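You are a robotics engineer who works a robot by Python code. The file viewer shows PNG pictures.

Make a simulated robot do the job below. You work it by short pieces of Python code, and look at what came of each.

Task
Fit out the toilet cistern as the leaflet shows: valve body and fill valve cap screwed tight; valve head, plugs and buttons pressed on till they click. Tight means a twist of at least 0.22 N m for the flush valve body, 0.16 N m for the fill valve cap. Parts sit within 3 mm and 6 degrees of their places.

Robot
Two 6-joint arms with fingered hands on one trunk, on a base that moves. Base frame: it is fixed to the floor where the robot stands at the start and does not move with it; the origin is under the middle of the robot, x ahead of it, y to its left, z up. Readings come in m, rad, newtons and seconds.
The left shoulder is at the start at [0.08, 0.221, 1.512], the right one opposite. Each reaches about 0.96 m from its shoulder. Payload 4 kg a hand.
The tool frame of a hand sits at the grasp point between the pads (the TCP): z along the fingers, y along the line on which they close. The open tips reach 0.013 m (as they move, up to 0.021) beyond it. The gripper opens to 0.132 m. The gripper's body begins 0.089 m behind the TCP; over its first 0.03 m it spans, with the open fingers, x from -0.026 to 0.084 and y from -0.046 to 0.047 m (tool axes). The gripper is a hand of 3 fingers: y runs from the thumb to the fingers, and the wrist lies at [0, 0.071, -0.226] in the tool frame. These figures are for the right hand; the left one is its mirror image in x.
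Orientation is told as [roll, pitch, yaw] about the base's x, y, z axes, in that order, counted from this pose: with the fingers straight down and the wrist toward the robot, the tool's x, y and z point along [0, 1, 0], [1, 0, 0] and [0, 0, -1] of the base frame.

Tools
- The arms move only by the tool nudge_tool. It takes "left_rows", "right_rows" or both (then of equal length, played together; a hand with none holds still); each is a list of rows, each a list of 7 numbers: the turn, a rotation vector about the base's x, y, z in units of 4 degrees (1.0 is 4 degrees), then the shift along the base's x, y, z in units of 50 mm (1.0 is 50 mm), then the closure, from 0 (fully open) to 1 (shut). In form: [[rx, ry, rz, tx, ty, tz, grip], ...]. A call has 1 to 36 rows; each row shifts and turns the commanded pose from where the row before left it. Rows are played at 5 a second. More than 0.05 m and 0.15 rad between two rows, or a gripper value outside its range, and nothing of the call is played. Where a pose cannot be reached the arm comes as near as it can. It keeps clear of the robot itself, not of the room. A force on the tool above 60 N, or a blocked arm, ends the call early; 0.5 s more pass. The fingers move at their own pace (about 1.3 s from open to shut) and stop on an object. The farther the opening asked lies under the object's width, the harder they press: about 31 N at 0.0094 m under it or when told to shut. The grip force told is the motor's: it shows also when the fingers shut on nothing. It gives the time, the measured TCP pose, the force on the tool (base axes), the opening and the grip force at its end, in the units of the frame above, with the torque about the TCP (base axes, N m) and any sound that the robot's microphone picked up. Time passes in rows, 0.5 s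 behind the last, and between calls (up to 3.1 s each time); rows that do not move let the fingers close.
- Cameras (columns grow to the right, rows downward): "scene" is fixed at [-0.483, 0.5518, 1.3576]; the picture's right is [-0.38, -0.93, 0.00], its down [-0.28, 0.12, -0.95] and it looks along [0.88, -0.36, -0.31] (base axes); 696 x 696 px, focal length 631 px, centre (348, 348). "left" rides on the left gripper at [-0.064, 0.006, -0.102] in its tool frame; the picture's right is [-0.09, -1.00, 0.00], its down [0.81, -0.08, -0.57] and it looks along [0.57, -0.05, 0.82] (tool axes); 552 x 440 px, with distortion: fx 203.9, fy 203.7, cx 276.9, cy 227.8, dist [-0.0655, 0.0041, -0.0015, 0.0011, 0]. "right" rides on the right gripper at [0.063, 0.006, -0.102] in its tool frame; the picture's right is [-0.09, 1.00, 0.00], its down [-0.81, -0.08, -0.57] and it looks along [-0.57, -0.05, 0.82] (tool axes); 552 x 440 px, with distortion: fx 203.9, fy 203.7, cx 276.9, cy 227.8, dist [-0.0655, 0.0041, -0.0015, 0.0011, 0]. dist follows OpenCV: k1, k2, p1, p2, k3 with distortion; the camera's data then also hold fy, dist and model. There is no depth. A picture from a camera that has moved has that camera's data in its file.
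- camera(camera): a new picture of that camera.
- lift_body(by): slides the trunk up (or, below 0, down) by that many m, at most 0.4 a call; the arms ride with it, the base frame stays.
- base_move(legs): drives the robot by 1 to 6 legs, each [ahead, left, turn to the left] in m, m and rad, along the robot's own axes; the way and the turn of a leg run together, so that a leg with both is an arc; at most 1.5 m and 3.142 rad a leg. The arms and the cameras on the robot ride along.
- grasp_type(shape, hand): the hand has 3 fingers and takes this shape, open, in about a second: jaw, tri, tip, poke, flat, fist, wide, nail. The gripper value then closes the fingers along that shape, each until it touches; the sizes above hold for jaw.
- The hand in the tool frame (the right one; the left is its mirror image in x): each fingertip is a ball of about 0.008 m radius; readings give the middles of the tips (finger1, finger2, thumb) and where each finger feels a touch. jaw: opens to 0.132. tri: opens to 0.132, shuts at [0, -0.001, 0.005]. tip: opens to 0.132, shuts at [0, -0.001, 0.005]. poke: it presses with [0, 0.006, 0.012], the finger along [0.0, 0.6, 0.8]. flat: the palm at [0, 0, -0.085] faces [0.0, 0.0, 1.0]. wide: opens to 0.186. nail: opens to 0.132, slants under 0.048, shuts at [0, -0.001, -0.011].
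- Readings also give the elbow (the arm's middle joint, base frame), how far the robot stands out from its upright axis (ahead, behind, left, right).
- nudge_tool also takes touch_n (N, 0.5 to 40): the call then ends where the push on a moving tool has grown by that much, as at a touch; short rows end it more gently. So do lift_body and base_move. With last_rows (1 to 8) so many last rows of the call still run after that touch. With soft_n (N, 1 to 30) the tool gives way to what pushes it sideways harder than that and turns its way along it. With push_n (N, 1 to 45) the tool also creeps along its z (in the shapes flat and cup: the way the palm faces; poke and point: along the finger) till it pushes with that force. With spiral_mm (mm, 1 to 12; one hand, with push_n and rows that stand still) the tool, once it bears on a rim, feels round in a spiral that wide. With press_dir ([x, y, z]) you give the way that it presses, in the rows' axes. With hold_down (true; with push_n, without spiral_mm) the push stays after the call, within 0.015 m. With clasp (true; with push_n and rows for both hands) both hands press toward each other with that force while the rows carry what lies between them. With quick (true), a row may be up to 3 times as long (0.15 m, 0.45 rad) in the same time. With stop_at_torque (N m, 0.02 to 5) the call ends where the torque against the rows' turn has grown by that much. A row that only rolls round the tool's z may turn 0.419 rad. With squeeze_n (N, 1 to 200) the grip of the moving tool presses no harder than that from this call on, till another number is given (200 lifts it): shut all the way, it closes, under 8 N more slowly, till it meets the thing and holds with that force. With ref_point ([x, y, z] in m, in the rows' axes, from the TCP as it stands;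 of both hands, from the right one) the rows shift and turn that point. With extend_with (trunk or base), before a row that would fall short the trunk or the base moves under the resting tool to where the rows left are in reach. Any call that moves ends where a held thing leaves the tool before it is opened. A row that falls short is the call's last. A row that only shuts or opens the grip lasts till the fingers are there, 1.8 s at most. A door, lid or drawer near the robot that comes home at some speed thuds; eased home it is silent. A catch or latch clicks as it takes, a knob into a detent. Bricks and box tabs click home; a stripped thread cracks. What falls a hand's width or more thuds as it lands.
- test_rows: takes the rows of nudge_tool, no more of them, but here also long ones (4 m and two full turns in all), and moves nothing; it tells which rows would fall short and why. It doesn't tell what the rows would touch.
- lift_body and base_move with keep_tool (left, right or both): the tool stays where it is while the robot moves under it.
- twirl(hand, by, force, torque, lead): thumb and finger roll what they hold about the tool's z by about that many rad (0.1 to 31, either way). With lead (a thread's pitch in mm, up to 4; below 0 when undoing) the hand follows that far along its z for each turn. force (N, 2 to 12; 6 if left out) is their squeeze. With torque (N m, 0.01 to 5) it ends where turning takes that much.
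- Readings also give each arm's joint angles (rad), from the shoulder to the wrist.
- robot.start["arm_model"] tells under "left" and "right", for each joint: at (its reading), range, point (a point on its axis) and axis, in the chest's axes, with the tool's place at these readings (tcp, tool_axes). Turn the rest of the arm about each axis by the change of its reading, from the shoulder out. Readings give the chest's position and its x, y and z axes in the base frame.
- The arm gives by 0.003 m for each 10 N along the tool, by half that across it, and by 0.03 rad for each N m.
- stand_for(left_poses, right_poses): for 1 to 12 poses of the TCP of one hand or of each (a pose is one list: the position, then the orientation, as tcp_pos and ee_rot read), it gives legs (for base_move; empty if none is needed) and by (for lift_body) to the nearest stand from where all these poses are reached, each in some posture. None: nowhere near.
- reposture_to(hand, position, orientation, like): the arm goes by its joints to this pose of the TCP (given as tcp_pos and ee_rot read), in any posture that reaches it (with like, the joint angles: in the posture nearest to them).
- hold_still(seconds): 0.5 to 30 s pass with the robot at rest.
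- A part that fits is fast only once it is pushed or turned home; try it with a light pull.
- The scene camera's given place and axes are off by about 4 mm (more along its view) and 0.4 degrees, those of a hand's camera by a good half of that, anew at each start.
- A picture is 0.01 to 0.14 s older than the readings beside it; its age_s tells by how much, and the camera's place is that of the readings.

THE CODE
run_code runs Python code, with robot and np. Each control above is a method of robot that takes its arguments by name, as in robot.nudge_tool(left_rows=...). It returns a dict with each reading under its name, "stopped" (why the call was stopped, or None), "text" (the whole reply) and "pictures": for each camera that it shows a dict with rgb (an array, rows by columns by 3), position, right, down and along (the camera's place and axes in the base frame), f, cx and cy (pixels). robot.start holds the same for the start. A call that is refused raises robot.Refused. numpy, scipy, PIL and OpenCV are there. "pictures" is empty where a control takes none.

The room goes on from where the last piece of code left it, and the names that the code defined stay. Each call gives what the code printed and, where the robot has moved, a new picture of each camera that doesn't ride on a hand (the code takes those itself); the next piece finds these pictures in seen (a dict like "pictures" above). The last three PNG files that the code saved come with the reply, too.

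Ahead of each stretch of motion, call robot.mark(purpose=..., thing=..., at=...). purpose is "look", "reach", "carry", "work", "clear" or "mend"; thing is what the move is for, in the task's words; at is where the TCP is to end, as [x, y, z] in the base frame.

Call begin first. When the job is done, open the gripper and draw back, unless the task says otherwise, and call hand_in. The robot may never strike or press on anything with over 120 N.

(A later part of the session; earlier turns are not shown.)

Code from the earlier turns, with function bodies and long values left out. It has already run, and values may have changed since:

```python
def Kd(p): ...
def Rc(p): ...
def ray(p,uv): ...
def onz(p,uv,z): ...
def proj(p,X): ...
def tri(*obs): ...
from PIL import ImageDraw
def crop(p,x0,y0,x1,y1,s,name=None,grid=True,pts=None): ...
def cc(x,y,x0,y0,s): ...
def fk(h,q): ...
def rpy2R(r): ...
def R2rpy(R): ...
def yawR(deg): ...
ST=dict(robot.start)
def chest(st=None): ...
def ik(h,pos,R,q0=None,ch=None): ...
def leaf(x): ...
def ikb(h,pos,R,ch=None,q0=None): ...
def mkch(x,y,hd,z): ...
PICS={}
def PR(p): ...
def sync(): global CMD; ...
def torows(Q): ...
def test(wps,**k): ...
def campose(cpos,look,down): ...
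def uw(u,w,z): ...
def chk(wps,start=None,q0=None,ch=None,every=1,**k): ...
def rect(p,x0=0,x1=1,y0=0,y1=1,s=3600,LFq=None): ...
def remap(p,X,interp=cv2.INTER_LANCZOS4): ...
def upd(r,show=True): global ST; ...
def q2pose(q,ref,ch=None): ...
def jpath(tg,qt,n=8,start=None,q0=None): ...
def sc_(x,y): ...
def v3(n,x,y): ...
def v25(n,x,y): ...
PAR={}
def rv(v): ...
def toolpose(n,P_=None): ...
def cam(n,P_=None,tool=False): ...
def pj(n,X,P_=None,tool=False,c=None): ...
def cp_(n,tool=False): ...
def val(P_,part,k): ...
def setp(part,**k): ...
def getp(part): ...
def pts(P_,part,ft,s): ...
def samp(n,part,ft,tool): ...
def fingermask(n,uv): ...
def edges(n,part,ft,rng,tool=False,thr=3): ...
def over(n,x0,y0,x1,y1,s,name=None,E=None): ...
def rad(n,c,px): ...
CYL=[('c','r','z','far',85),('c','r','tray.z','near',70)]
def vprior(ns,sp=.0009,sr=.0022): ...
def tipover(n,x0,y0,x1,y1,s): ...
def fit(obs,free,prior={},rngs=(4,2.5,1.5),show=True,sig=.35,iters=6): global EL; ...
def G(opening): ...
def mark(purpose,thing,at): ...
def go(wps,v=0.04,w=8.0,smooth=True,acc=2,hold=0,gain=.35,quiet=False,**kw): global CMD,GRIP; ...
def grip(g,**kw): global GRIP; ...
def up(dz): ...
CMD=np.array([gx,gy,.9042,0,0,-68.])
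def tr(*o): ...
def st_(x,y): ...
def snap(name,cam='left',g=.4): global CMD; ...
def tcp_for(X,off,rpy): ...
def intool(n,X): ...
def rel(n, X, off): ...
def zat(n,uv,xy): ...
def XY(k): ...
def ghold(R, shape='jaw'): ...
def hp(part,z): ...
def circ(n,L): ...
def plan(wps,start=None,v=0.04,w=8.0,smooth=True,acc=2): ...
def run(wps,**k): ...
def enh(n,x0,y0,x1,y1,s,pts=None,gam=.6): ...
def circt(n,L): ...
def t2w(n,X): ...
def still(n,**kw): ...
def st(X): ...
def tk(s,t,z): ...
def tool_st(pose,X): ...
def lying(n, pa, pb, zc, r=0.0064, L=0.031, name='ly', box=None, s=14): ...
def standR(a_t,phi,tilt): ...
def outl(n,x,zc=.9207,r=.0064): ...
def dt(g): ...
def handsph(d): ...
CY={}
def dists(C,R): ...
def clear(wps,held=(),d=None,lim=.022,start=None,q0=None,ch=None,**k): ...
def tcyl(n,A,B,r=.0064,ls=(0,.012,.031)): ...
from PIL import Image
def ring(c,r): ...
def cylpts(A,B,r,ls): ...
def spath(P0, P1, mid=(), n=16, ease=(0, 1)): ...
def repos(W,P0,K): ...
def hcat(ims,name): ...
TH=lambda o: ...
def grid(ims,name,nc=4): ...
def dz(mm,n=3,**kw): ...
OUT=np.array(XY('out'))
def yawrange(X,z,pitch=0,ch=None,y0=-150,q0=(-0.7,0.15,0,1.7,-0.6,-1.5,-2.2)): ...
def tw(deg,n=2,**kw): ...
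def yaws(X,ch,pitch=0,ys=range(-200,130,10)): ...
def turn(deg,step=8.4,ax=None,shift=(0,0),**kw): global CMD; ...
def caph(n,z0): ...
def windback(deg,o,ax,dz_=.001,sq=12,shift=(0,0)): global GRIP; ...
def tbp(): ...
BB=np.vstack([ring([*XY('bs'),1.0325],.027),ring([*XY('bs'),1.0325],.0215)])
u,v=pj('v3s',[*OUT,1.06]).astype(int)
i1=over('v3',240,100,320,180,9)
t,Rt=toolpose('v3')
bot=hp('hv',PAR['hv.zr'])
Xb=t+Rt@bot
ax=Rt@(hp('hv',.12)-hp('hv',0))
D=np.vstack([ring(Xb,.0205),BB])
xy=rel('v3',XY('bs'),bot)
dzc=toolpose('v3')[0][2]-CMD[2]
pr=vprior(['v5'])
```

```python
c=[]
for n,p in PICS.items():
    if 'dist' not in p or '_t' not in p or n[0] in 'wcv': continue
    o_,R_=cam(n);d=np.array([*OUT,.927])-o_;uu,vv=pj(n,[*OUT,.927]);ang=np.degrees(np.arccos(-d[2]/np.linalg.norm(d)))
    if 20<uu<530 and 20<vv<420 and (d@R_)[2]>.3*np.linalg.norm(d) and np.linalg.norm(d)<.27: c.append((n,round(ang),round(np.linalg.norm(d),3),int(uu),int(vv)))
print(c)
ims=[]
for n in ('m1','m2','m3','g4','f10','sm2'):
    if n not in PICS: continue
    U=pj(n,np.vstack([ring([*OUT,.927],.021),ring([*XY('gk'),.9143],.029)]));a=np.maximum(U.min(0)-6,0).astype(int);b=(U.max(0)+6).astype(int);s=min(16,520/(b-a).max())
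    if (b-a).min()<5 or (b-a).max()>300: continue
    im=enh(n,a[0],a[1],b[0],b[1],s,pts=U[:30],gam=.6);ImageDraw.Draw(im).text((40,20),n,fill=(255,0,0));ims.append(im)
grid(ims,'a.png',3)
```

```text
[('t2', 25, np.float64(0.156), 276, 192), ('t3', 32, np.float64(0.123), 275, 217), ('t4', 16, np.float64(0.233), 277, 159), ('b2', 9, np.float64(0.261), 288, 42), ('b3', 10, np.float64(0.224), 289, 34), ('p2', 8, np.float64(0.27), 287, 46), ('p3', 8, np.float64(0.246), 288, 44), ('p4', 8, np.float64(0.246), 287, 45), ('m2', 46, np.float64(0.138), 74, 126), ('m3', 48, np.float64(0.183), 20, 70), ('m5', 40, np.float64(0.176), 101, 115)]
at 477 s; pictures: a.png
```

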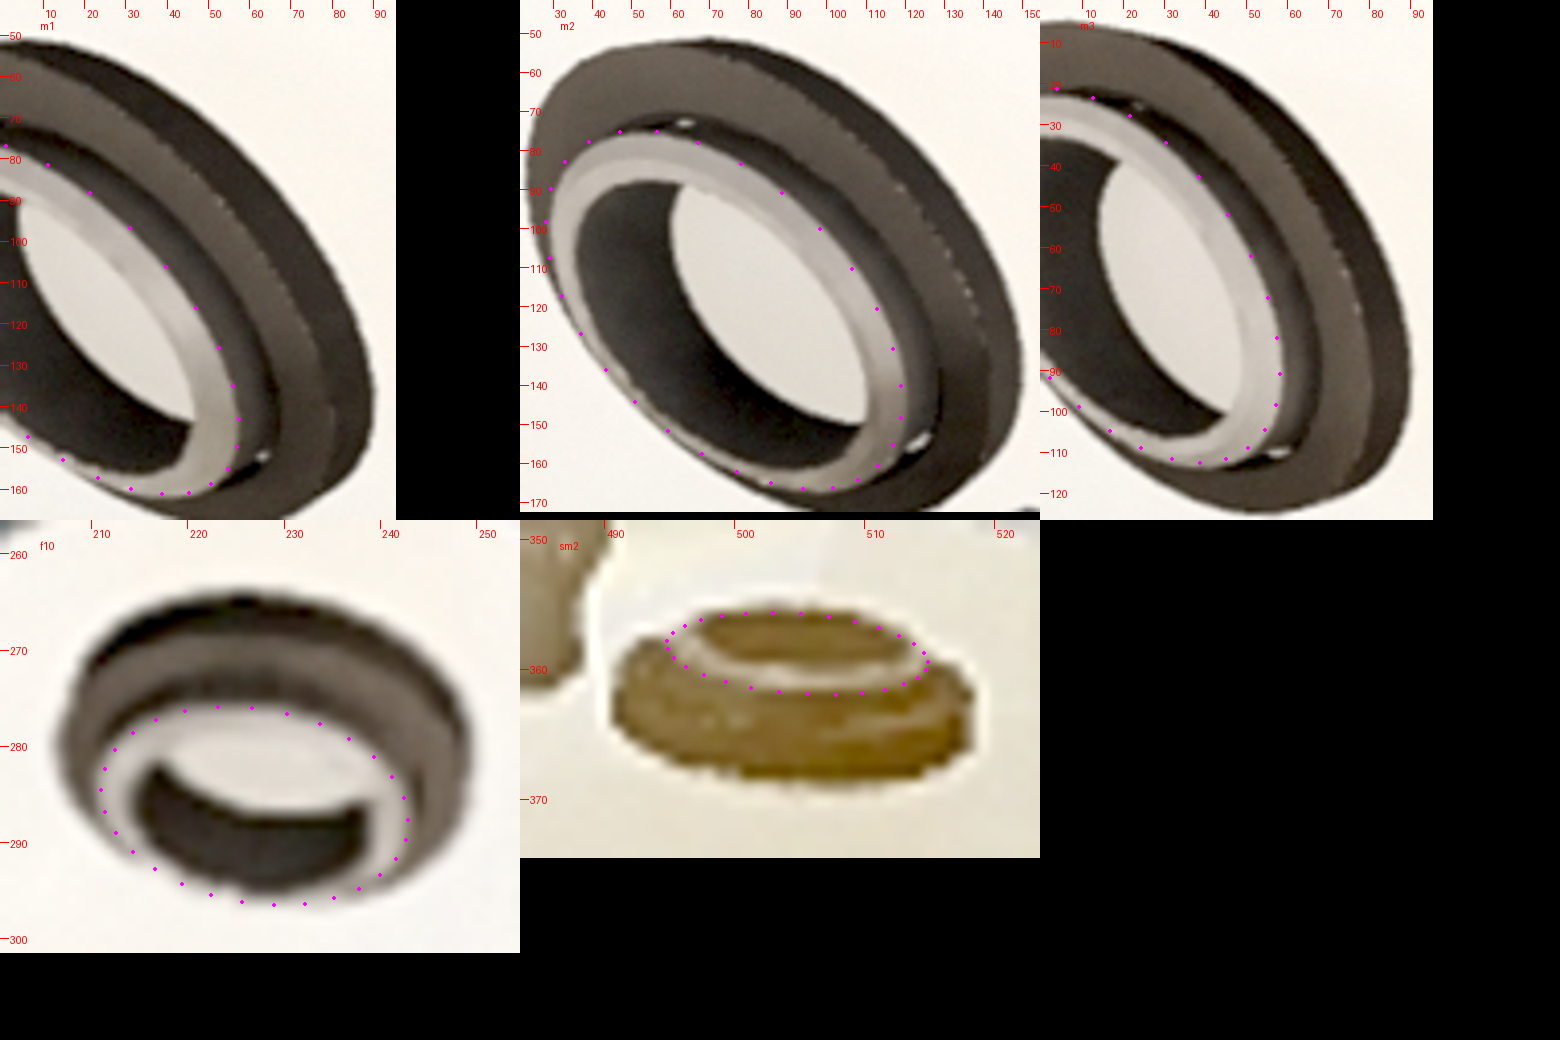

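```python
setp('o2',x=OUT[0],y=OUT[1],z=.927,r=.021,zt=.929,ri=.0172)
ns=['m2','m3','m5']
pr=vprior(ns);pr.update({'o2.z':(.9272,.0002)})
fit([(n,'o2',[('c','r','z','near',85),('c','ri','zt','far',100)]) for n in ns],['o2.zt','o2.ri','o2.r'],pr,rngs=(3,2,1.5))
im=Image.fromarray(PICS['lb']['rgb']).crop((165,15,300,125)).resize((1080,880),Image.LANCZOS).rotate(-72,Image.BICUBIC,expand=True)
im2=Image.fromarray(PICS['lc']['rgb']).crop((245,85,380,200)).resize((1080,920),Image.LANCZOS).rotate(-72,Image.BICUBIC,expand=True)
hcat([im.crop((150,200,1100,1100)),im2.crop((150,200,1100,1100))],'a.png')
ims=[]
for n,part,h in (('k1','yellow',.02),('b0','yellow',.02),('f8','yellow',.02),('f5','green',.006),('h5','green',.006),('v0','green',.006),('v0s','green',.006),('v0s','yellow',.02)):
    c_=XY(part);U=pj(n,np.vstack([ring([*c_,.89],.03),ring([*c_,PAR[part+'.z']],.03)]));a=np.maximum(U.min(0)-4,0).astype(int);b=(U.max(0)+4).astype(int)
    if (b-a).min()<5 or (b-a).max()>300: continue
    ims.append(enh(n,a[0],a[1],b[0],b[1],min(14,420/(b-a).max()),gam=.8))
grid(ims,'b.png',4)
```

```text
rms 0.2 n 311
  o2 zt=0.9289(0.2) ri=0.0170(0.1) r=0.0211(0.1) z=0.9272(0.2)
  v.m2 0=-0.0002(0.3) 1=-0.0008(0.3) 2=-0.0001(0.4) 3=-0.0005(2.0) 4=0.0009(2.1) 5=-0.0000(2.1)
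  v.m3 0=-0.0006(0.4) 1=0.0000(0.5) 2=0.0005(0.5) 3=-0.0006(2.0) 4=-0.0001(2.1) 5=-0.0006(2.1)
  v.m5 0=-0.0011(0.3) 1=-0.0006(0.4) 2=-0.0004(0.5) 3=0.0000(2.1) 4=0.0005(2.1) 5=-0.0008(2.1)
at 477 s; pictures: a.png, b.png
```

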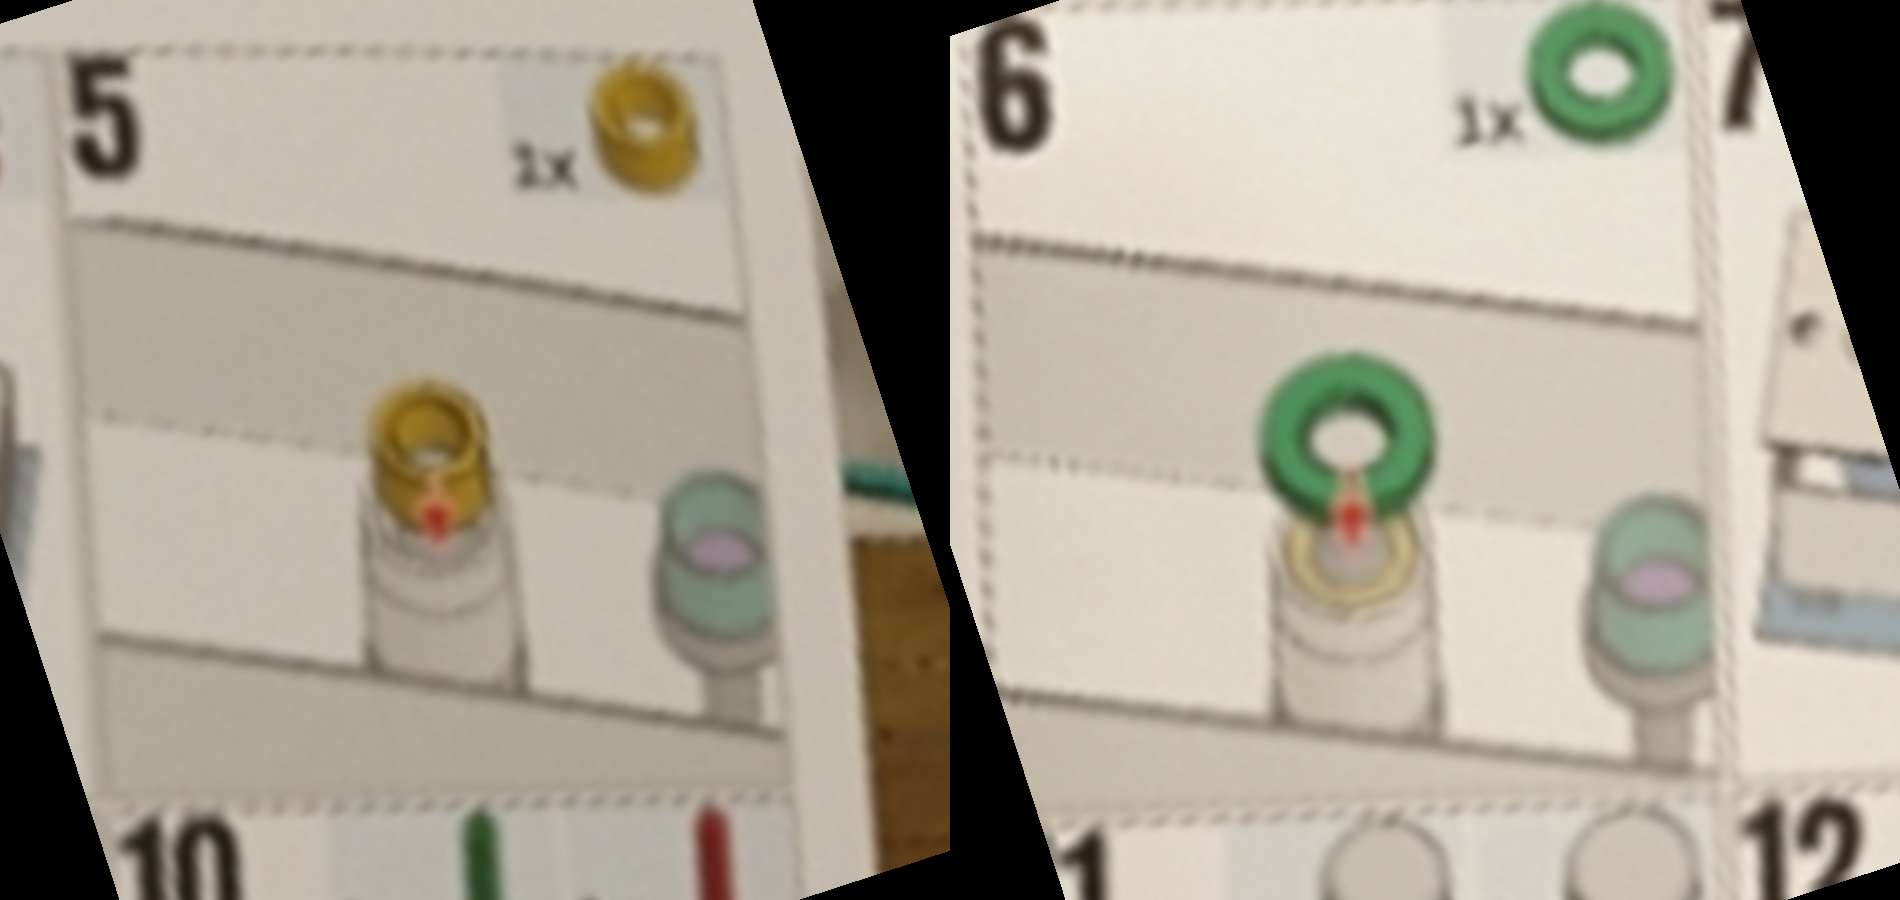

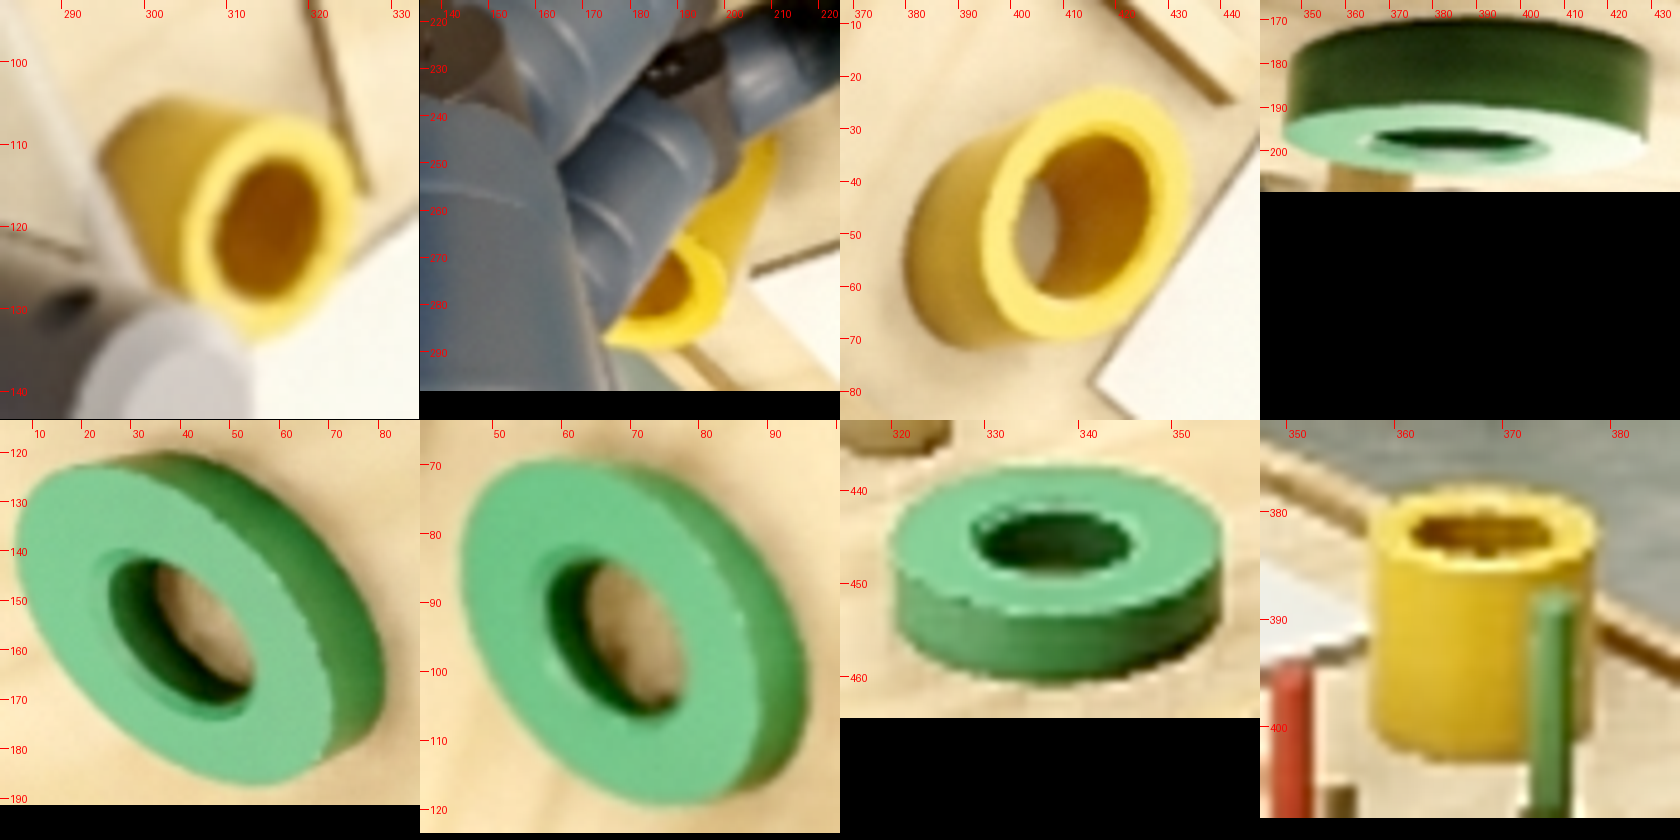

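```python
CY['tube']=[.573,-.2458,.013,.93,1.058]
YL=np.array(XY('yellow'));g=G(.058)
pre=tcp_for([*YL,.957],[0,.0018,0],[0,0,-155])
Wp=[[.575,-.21,1.12,0,0,-162,G(.045)],[.572,-.02,1.125,0,0,-158,g],[pre[0],pre[1]-.005,1.05,0,0,-155],pre+[g]]
clear(Wp,lim=.035)
mark('reach','yellow ring',[*YL,.926])
run(Wp)
snap('y0');snap('y0s','scene')
setp('yellow',ri=.014)
fit([('y0','yellow',[('c','r','z','all'),('c','ri','z','all'),('c','r','tray.z','near',70)]),('y0s','yellow',CYL)],['yellow.x','yellow.y','yellow.z','yellow.r','yellow.ri'],vprior(['y0'],.0006),rngs=(4,2.5,1.5))
over('y0',215,125,335,245,7,'a.png')
```

```text
clear: {'wL': (20, 0.62), 'tube': (21, 0.0), 'yellow': (22, 1.0), 'postL': (26, 0.58)} ik err 0.0 q4min 1.39 q6 -1.74 q7 -2.69 -2.3 rows 17
t 480.6 pos [0.5591 0.0811 0.9561] rpy [   0.17   -0.34 -155.1 ] F [-0.3, 0.4, 0.0] M [-0.01, 0.01, -0.02] open 0.0585 gf 0.1 | stopped: None | left joints allow a turn about the tool's z of: [0.349, -1.222]
   err mm [ 0.2 -0.6 -0.9] deg [-0.3   0.24 -0.1 ] q [-0.367, 0.187, 0.0, 1.747, -0.34, -1.323, -2.623] chest z 1.4601
  snap y0 cam-derived - cmd [-0.8  0.5 -0.3] [-0.33  0.22 -0.2 ]
rms 0.44 n 166
  yellow x=0.5572(0.6) y=0.0818(0.5) z=0.9272(0.6) r=0.0203(0.2) ri=0.0131(0.1)
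  v.y0 0=-0.0001(0.5) 1=-0.0002(0.5) 2=0.0001(0.6) 3=0.0001(2.1) 4=0.0002(2.1) 5=0.0000(2.2)
at 481 s; pictures: scene, a.png
```

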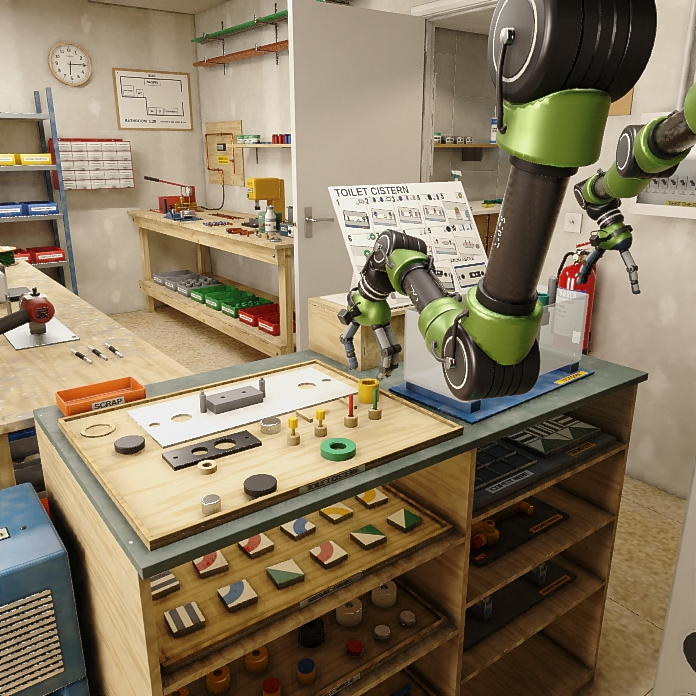

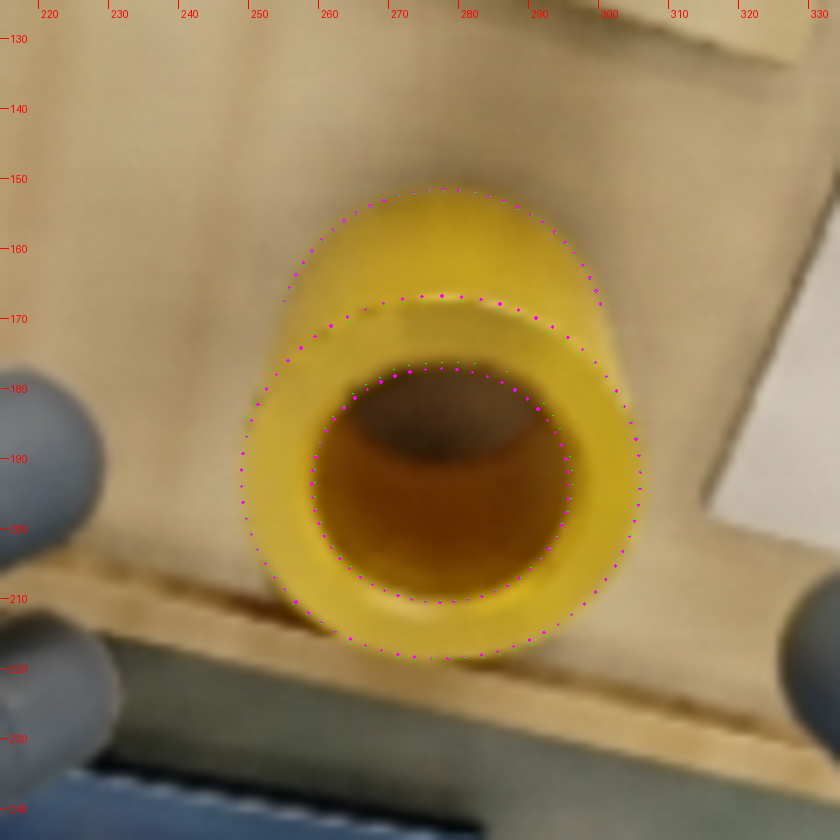

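```python
xy=rel('y0',XY('yellow'),[0,.0018,.03])
go([xy+[.9255]],v=.02)
grip(1,squeeze_n=10)
snap('y1',g=0);t,Rt=toolpose('y1');del CY['yellow']
setp('hy',x=0,y=.0018,z=t[2]-.9272,z2=t[2]-.8901,r=.0203,ri=.0132,tx=0,ty=0,zp=.005)
HY=[('c','r','z','all'),('c','ri','z','far',85),('c','r','z2','near',60)]
fit([('y1','hy',HY,True)],['hy.x','hy.y'],{'hy.z':(PAR['hy.z'],.0005),'hy.r':(.0203,.0002),'hy.ri':(.0132,.0002),'hy.tx':(0,.01),'hy.ty':(0,.01)},rngs=(3,2,1.5))
if abs(PAR['hy.x'])<.003 and ST['left_opening']>.025:
    TS_=np.array([.573,-.2458]);YH=[((0,.002,.016),.021)]+[((.015*np.cos(a),.002+.015*np.sin(a),.03),.006) for a in np.arange(0,6.28,.785)]
    hv=tcp_for([*TS_,1.058+.014],hp('hy',PAR['hy.z2']),[0,0,-162])
    Wp=[[.56,.085,1.04],[.573,.03,1.135,0,0,-158],[.578,-.15,1.14,0,0,-162],[hv[0],hv[1]+.006,1.128],hv]
    clear(Wp,held=YH,d=.026,lim=.035)
    mark('carry','yellow ring',[*TS_,1.049])
    run(Wp)
    snap('y2');snap('y2s','scene')
    fit([('y2','hy',HY,True)],['hy.x','hy.y'],{'hy.z':(PAR['hy.z'],.0005),'hy.r':(.0203,.0002),'hy.ri':(.0132,.0002),'hy.tx':(0,.03),'hy.ty':(0,.03)},rngs=(3,2,1.5))
    i1=over('y2',225,115,335,255,6)
    fit([('y2','bs',[('c','r','z',(-70,70)),('c','ri','z',(-45,45)),('c','r','z0','near',70)])],[],vprior(['y2']),rngs=(2,1.5))
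    hcat([i1,enh('y2',235,110,325,220,7.5,pts=pj('y2',np.vstack([BB,ring([*TS_,1.056],.0128)])),gam=.8)],'a.png')
    t,Rt=toolpose('y2');bot=hp('hy',PAR['hy.z2']);print(t+Rt@bot)
```

```text
t 481.8 pos [0.5597 0.0831 0.9253] rpy [   0.29   -0.34 -155.1 ] F [0.5, -0.7, 0.3] M [-0.01, 0.0, 0.0] open 0.0585 gf 0.1 | stopped: None | left joints allow a turn about the tool's z of: [0.349, -1.396]
   err mm [ 0.5  0.2 -0.2] deg [-0.4   0.19 -0.1 ] q [-0.365, 0.171, 0.0, 1.674, -0.347, -1.241, -2.594] chest z 1.4601
t 483.5 pos [0.5596 0.0831 0.9253] rpy [   0.29   -0.34 -155.21] F [0.1, -1.2, 0.2] M [-0.03, 0.01, -0.02] open 0.0345 gf 7.4 | stopped: None | left joints allow a turn about the tool's z of: [0.349, -1.396]
   touch [[-0.009, 0.0192, 0.0057], [0.009, 0.0205, 0.0047], [0.0011, -0.0183, 0.0044]]
   tips [[-0.0128, 0.0247, 0.0056], [0.0124, 0.0262, 0.0054], [-0.0006, -0.0245, 0.0043]]
  snap y1 cam-derived - cmd [-0.6 -0.5 -0.6] [-0.31  0.1  -0.18]
rms 0.44 n 101
  hy x=-0.0003(0.2) y=0.0018(0.1) z=-0.0019(0.4) r=0.0203(0.1) ri=0.0129(0.1) tx=0.0148(5.8) ty=-0.0088(5.4)
  clear: {'tray': (-2, 0.0), 'table': (8, 0.0), 'tube': (12, 1.0), 'wL': (31, 0.38), 'wB': (32, 0.38)} ik err 0.0 q4min 1.41 q6 -1.76 q7 -2.74 -2.33 rows 18
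t 487.6 pos [ 0.5757 -0.2471  1.1062] rpy [   0.23   -0.11 -161.57] F [-0.1, -1.3, 0.1] M [-0.01, 0.01, 0.0] open 0.0344 gf 10.7 | stopped: None | left joints allow a turn about the tool's z of: [0.698, -0.698]
   touch [[-0.0089, 0.0184, 0.0048], [0.0089, 0.02, 0.0042], [0.0007, -0.0181, 0.0042]]
   err mm [ 1.3 -1.2 -0.9] deg [-0.25  0.04  0.43] q [-0.944, 0.684, 0.0, 1.422, -0.572, -1.662, -2.321] chest z 1.4598
  snap y2 cam-derived - cmd [ 1.4 -0.1  1.2] [-0.28  0.08  0.35]
rms 0.39 n 102
  hy x=0.0001(0.2) y=0.0017(0.1) z=-0.0018(0.4) r=0.0203(0.1) ri=0.0129(0.1) tx=0.0165(7.0) ty=-0.0405(5.9)
rms 0.48 n 78
  v.y2 0=-0.0004(0.2) 1=-0.0005(0.2) 2=0.0002(0.8) 3=-0.0002(1.7) 4=-0.0007(1.9) 5=0.0000(2.2)
[ 0.5733 -0.246   1.0729]
at 488 s; pictures: scene, a.png
```

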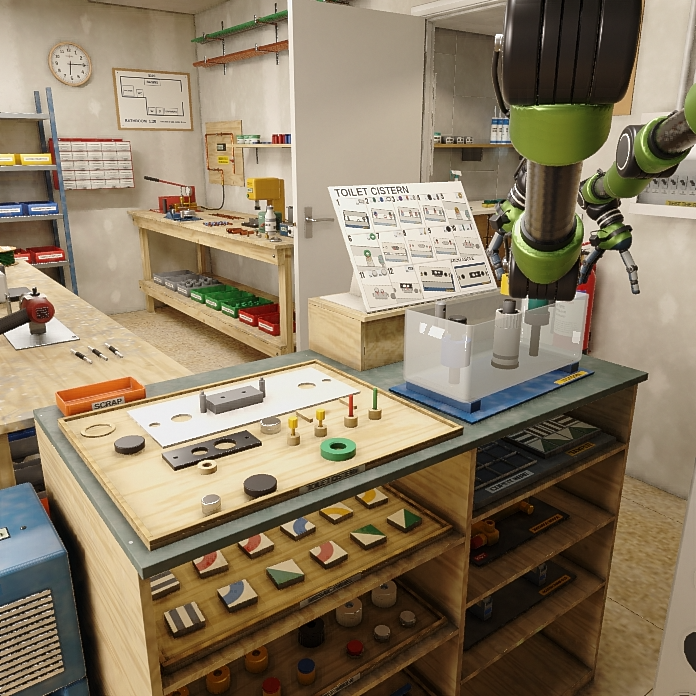

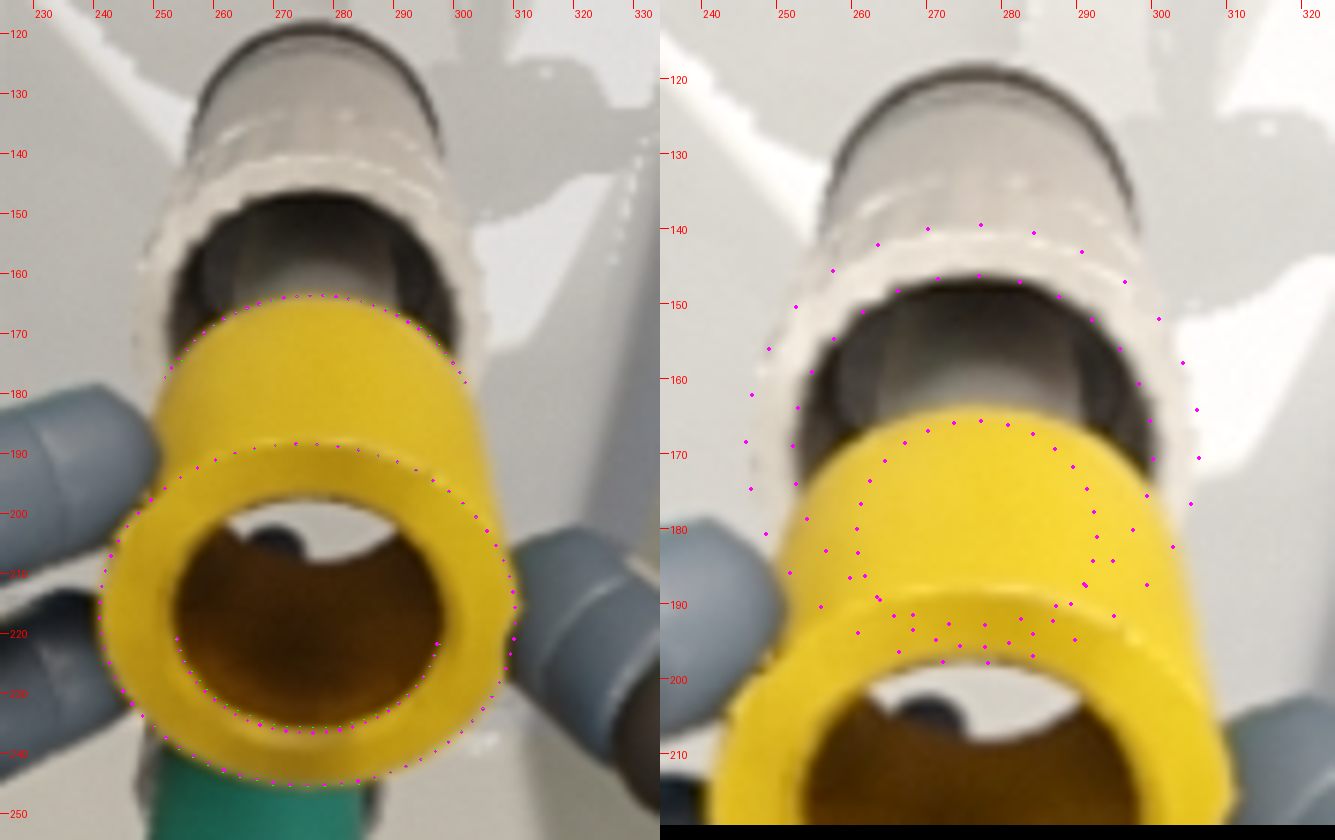

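```python
bot=np.array([-.0007,.0012,.035]);xy=rel('y2',[.5728,-.2459],bot);print(np.array(xy)-CMD[:2]);dzc=toolpose('y2')[0][2]-CMD[2]
go([xy+[1.099-dzc]],v=.006,gain=0,acc=0)
r=go([xy+[1.0485-dzc]],v=.004,acc=0,touch_n=2.5,gain=0)
snap('y3',g=0)
enh('y3',205,135,345,275,6,gam=1).save('a.png')
```

```text
[-0.0007  0.0005]
t 488.7 pos [ 0.5744 -0.2463  1.0977] rpy [   0.34   -0.06 -161.57] F [-0.2, 0.5, -0.1] M [-0.02, 0.01, 0.01] open 0.0344 gf 9.7 | stopped: None | left joints allow a turn about the tool's z of: [0.698, -0.698]
   touch [[-0.0089, 0.0189, 0.0054], [0.0093, 0.0206, 0.0052], [0.0004, -0.0181, 0.0038]]
   err mm [ 0.1 -0.8 -0.9] deg [-0.34 -0.05  0.43] q [-0.946, 0.67, 0.0, 1.419, -0.571, -1.646, -2.311] chest z 1.4598
t 491.9 pos [ 0.5743 -0.2467  1.0482] rpy [   0.23   -0.06 -161.57] F [-0.1, -0.4, -0.1] M [-0.04, -0.02, 0.0] open 0.0344 gf 9.6 | stopped: None | left joints allow a turn about the tool's z of: [0.698, -0.873]
   touch [[-0.0089, 0.0193, 0.0057], [0.009, 0.0208, 0.005], [0.0011, -0.0189, 0.0039]]
   err mm [ 0.  -1.2  0.1] deg [-0.24 -0.02  0.43] q [-0.946, 0.621, 0.0, 1.351, -0.569, -1.546, -2.248] chest z 1.4598
  snap y3 cam-derived - cmd [-1.1 -0.9  0.3] [-0.27  0.08  0.38]
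at 492 s; pictures: scene, a.png
```

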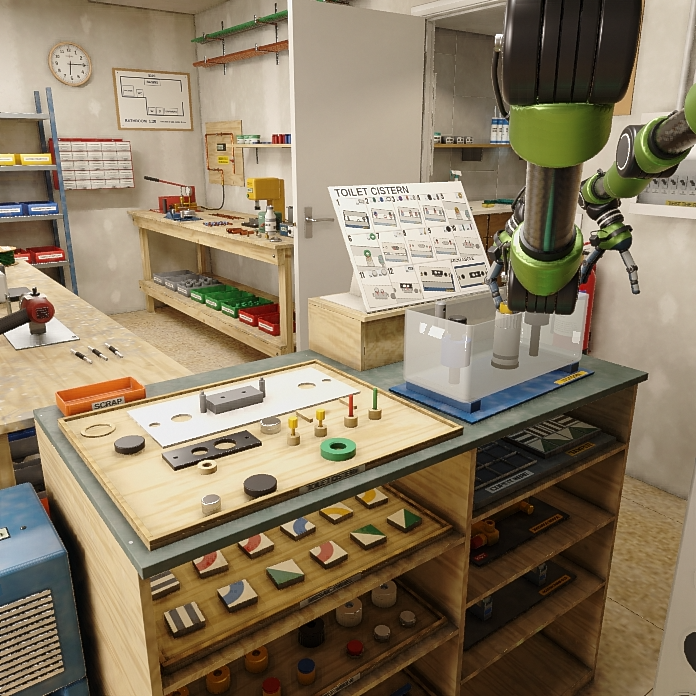

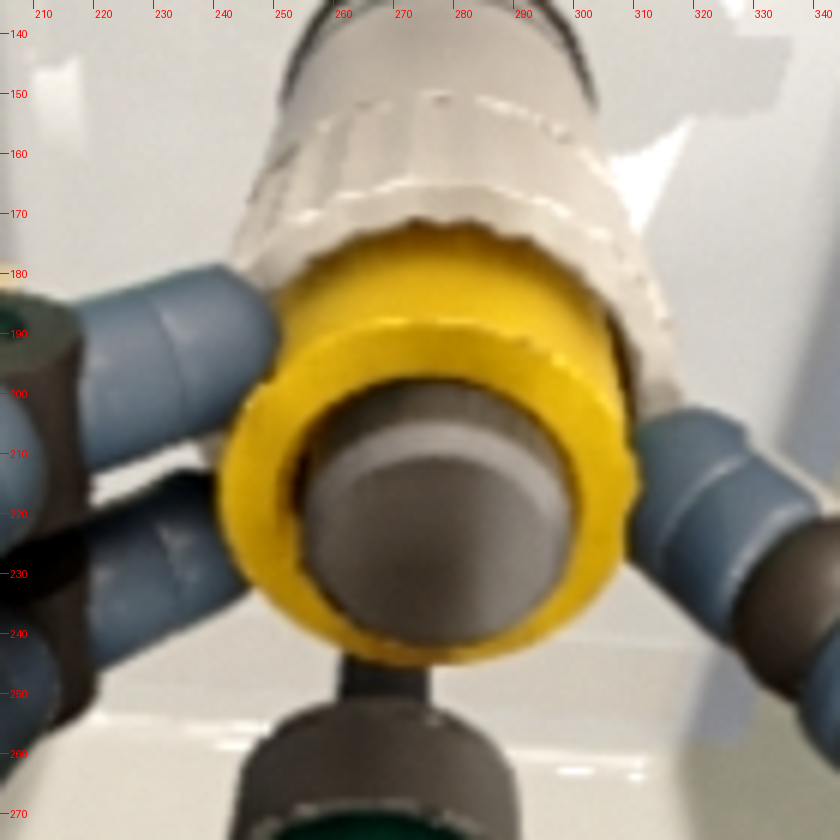

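```python
grip(G(.058))
snap('y4',g=0)
setp('ys',x=.5727,y=-.246,z=1.029,r=.0203,ri=.0132)
i1=enh('y4',205,135,345,275,5,gam=1,pts=pj('y4',ring([.5727,-.246,1.029],.0203)))
GR=np.array(XY('green'))
for y in (-85,-95,-105,-115):
    print(y,[ (lambda a:(a[0][[3,5,6]].round(2).tolist(),round(a[1],4)))(ik('left',[*GR,z],rpy2R(np.radians([0,0,y])),[0,-.1,0,1.9,-.6,-1.4,-2])) for z in (.905,.94)])
wd=np.array([np.cos(.2566),np.sin(.2566)]);ud=np.array([-wd[1],wd[0]])
L=np.array([[*(GR-wd*k+ud*j),.898] for k in (.04,.045,.05) for j in np.linspace(-.06,.06,9)])
U=pj('f2',L);print(U.min(0),U.max(0))
hcat([i1,enh('f2',270,20,460,200,4,pts=U,gam=1)],'a.png')
```

```text
t 493.1 pos [ 0.5746 -0.2467  1.0483] rpy [   0.34   -0.06 -161.57] F [-0.2, 0.1, -0.1] M [0.03, 0.03, -0.01] open 0.0583 gf 0.0 | stopped: None | left joints allow a turn about the tool's z of: [0.698, -0.873]
   tips [[-0.0116, 0.0372, 0.0048], [0.0112, 0.0373, 0.0056], [-0.0001, -0.0378, 0.0044]]
  snap y4 cam-derived - cmd [-0.8 -0.9  0.4] [-0.29  0.06  0.38]
-85 [([1.96, -1.72, -1.78], 0.0), ([2.04, -1.8, -1.85], 0.0)]
-95 [([1.99, -1.6, -1.91], 0.0), ([2.07, -1.69, -1.98], 0.0)]
-105 [([2.02, -1.49, -2.06], 0.0), ([2.1, -1.58, -2.12], 0.0)]
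-115 [([2.04, -1.38, -2.21], 0.0), ([2.13, -1.47, -2.27], 0.0)]
[278.8678   1.0475] [475.7719 145.0091]
at 493 s; pictures: scene, a.png
```

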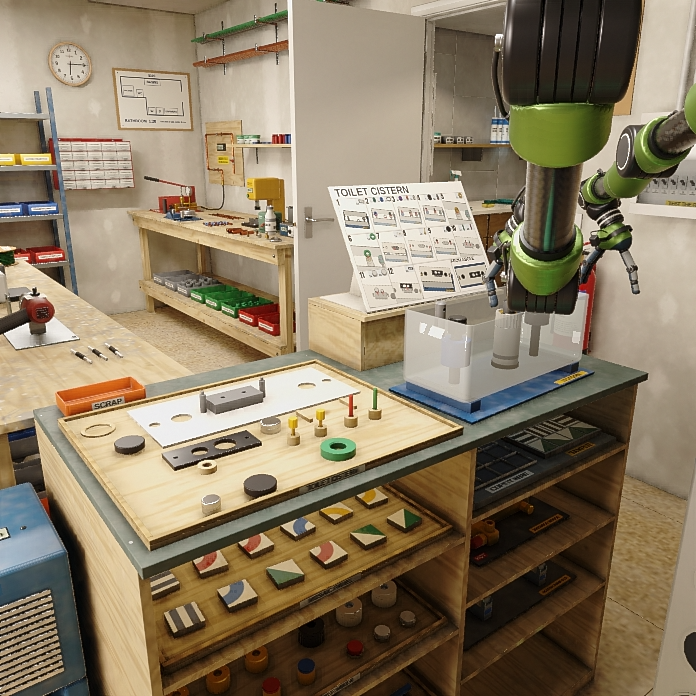

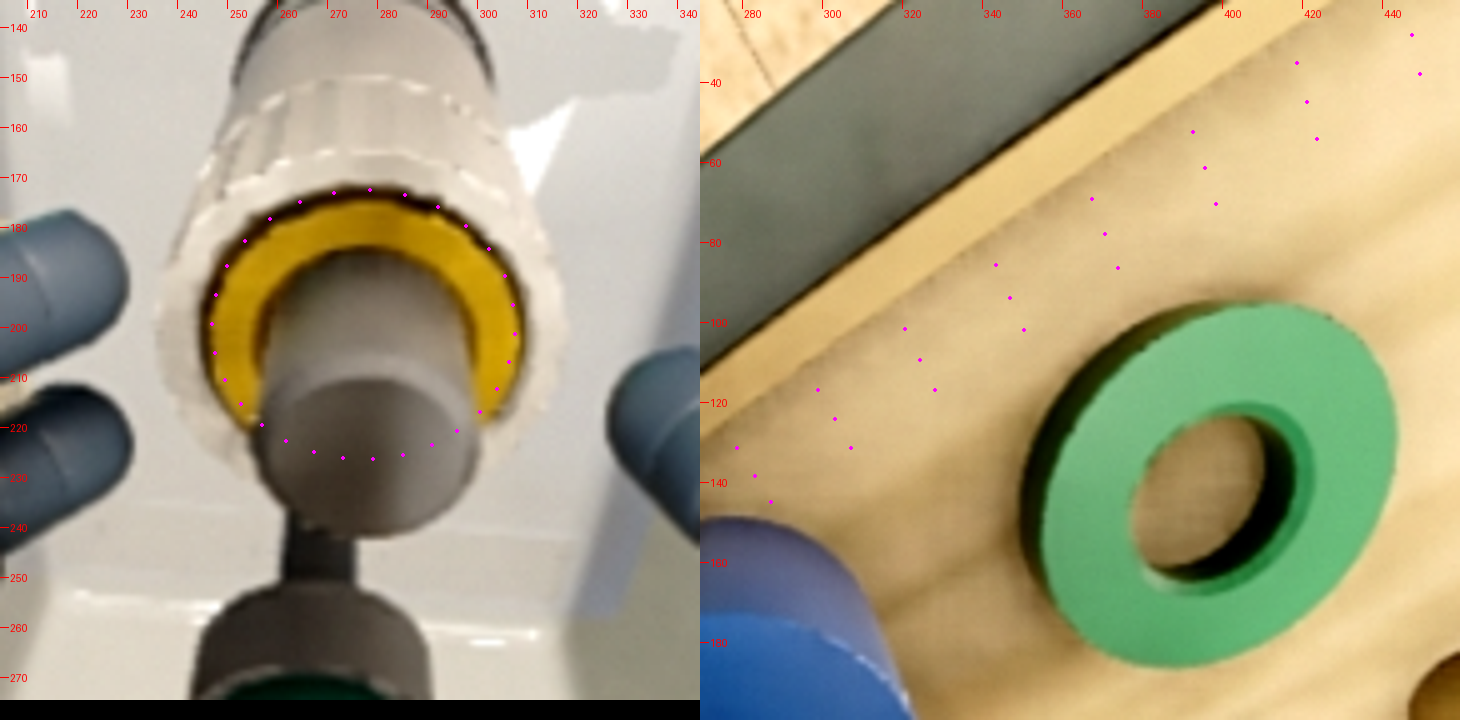

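```python
PAR['ys.z']=1.0315
pr=vprior(['y4']);pr.update({'ys.x':(.5727,.0005),'ys.y':(-.246,.0005),'ys.r':(.0203,.0002)})
fit([('y4','bs',[('c','r','z',(-110,110)),('c','r','z0','near',70)]),('y4','ys',[('c','r','z',(-110,110))]),('y4','ts',[('c','r','z','far',85)])],['ys.z','ts.z'],pr,rngs=(1.5,1.2))
i1=over('y4',225,150,330,250,7)
g=G(.074);pre=tcp_for([*GR,.94],[0,.0012,0],[0,0,-112])
Wp=[up(.05)+[0,0,-162,G(.06)],[.555,-.19,1.125,0,0,-160],[.47,.02,1.125,0,0,-145,g],[.385,.19,1.02,0,0,-118],pre+[g]]
clear(Wp,lim=.035)
mark('reach','valve head',[*GR,.9055])
run(Wp)
snap('n0');snap('n0s','scene')
setp('green',ri=.0135)
fit([('n0','green',[('c','r','z','far',100),('c','ri','z','near',70),('c','r','tray.z','near',70)]),('n0s','green',CYL)],['green.x','green.y','green.z','green.r','green.ri'],vprior(['n0'],.0006),rngs=(4,2.5,1.5))
hcat([i1,over('n0',205,125,345,245,6)],'a.png')
```

```text
rms 0.34 n 165
  ys z=1.0323(0.9) x=0.5730(0.2) y=-0.2460(0.4) r=0.0202(0.1)
  ts z=1.0560(0.4)
  v.y4 0=0.0001(0.1) 1=0.0002(0.2) 2=0.0001(0.4) 3=-0.0023(1.5) 4=-0.0013(1.6) 5=0.0000(2.2)
  clear: {'body': (6, 0.0), 'tube': (16, 0.0), 'wB': (22, 0.0), 'wF': (27, 0.0), 'green': (28, 1.0), 'pin1': (30, 1.0), 'postL': (34, 0.43)} ik err 0.0 q4min 1.34 q6 -1.93 q7 -2.56 -2.23 rows 21
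t 498.5 pos [0.3729 0.2178 0.9394] rpy [   0.06   -0.34 -111.9 ] F [-0.1, 0.4, -0.3] M [0.02, 0.01, -0.04] open 0.0736 gf 0.0 | stopped: None | left joints allow a turn about the tool's z of: [0.698, -0.698]
   err mm [ 1.4 -0.5 -0.6] deg [-0.34  0.08  0.1 ] q [-0.079, -0.206, 0.0, 2.124, -0.569, -1.508, -2.222] chest z 1.4605
  snap n0 cam-derived - cmd [ 0.  -1.1 -0.2] [-0.22  0.07  0.08]
rms 0.23 n 165
  green x=0.3703(0.6) y=0.2173(0.4) z=0.9032(0.6) r=0.0289(0.2) ri=0.0139(0.2)
  v.n0 0=0.0001(0.4) 1=0.0003(0.4) 2=-0.0001(0.6) 3=0.0003(2.2) 4=0.0001(2.2) 5=-0.0000(2.2)
at 498 s; pictures: scene, a.png
```

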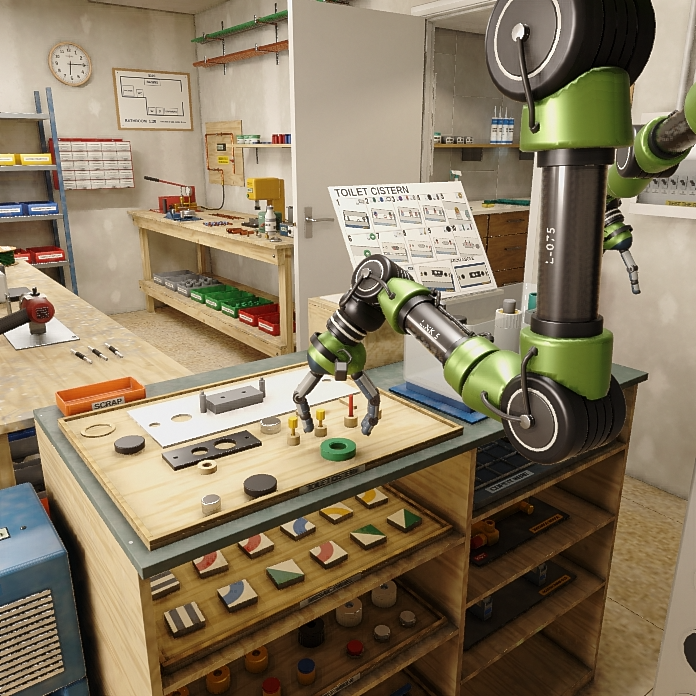

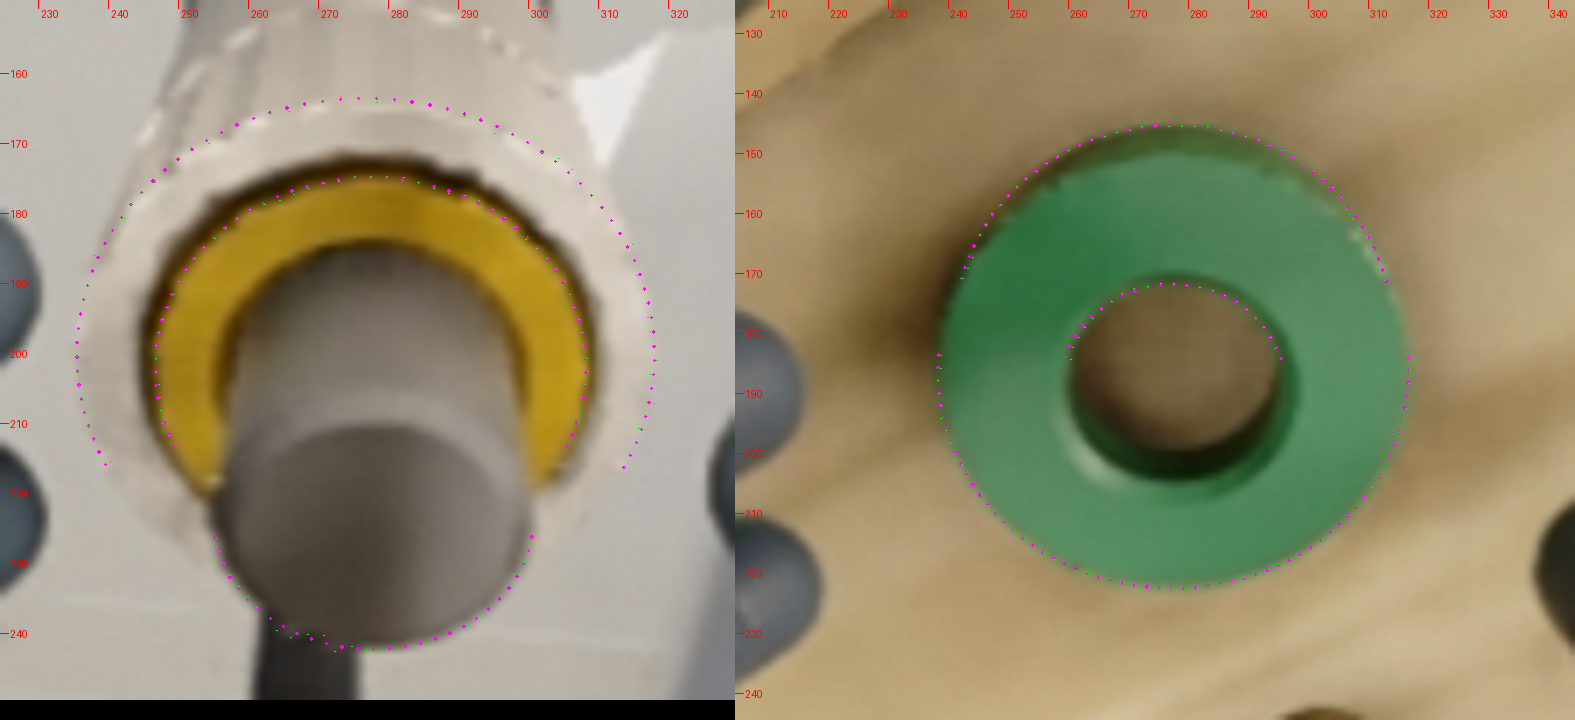

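```python
xy=rel('n0',XY('green'),[0,.0012,.035]);dzc=toolpose('n0')[0][2]-CMD[2]
go([xy+[.912]],v=.02,gain=0)
go([xy+[.9055-dzc]],v=.003,acc=0,touch_n=3,gain=0)
grip(1,squeeze_n=12)
snap('n1',g=0);t,Rt=toolpose('n1');del CY['green']
setp('hn',x=0,y=.0012,z=t[2]-.9030,z2=t[2]-.8901,r=.0289,ri=.0139,tx=0,ty=0,zp=.005)
HN=[('c','r','z','far',70),('c','ri','z','near',70),('c','r','z2','near',55)]
fit([('n1','hn',HN,True)],['hn.x','hn.y'],{'hn.z':(PAR['hn.z'],.0005),'hn.r':(.0289,.0002),'hn.ri':(.0139,.0002),'hn.tx':(0,.01),'hn.ty':(0,.01)},rngs=(3,2,1.5))
over('n1',205,145,345,275,6,'a.png')
```

```text
t 499.7 pos [0.3717 0.218  0.9121] rpy [   0.06   -0.34 -111.9 ] F [-0.4, 0.0, -0.5] M [0.01, -0.01, 0.01] open 0.0736 gf 0.0 | stopped: None | left joints allow a turn about the tool's z of: [0.698, -0.873]
   err mm [ 0.9 -0.5  0.1] deg [-0.34  0.08  0.1 ] q [-0.075, -0.222, 0.0, 2.056, -0.572, -1.435, -2.18] chest z 1.4605
t 500.8 pos [0.3717 0.2179 0.9047] rpy [   0.06   -0.34 -111.9 ] F [-0.4, -0.3, 0.3] M [0.0, 0.01, 0.01] open 0.0736 gf 0.0 | stopped: None | left joints allow a turn about the tool's z of: [0.698, -0.873]
   err mm [ 0.9 -0.6 -1. ] deg [-0.34  0.08  0.1 ] q [-0.075, -0.227, 0.0, 2.042, -0.574, -1.421, -2.168] chest z 1.4605
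t 502.3 pos [0.3717 0.218  0.9045] rpy [   0.06   -0.34 -111.9 ] F [-0.2, -0.3, -0.1] M [-0.02, -0.01, -0.02] open 0.0513 gf 12.2 | stopped: None | left joints allow a turn about the tool's z of: [0.698, -0.873]
   touch [[-0.0108, 0.0282, 0.005], [0.0088, 0.0278, 0.0049], [-0.0016, -0.0271, 0.0038]]
   tips [[-0.0116, 0.0343, 0.0039], [0.0118, 0.0339, 0.0044], [0.0, -0.0327, 0.004]]
  snap n1 cam-derived - cmd [-0.1  0.1  0.4] [-0.27  0.13  0.02]
rms 0.28 n 112
  hn x=0.0006(0.2) y=0.0013(0.1) z=0.0027(0.4) r=0.0291(0.1) ri=0.0140(0.1) tx=0.0023(7.3) ty=0.0057(7.6)
at 502 s; pictures: scene, a.png
```

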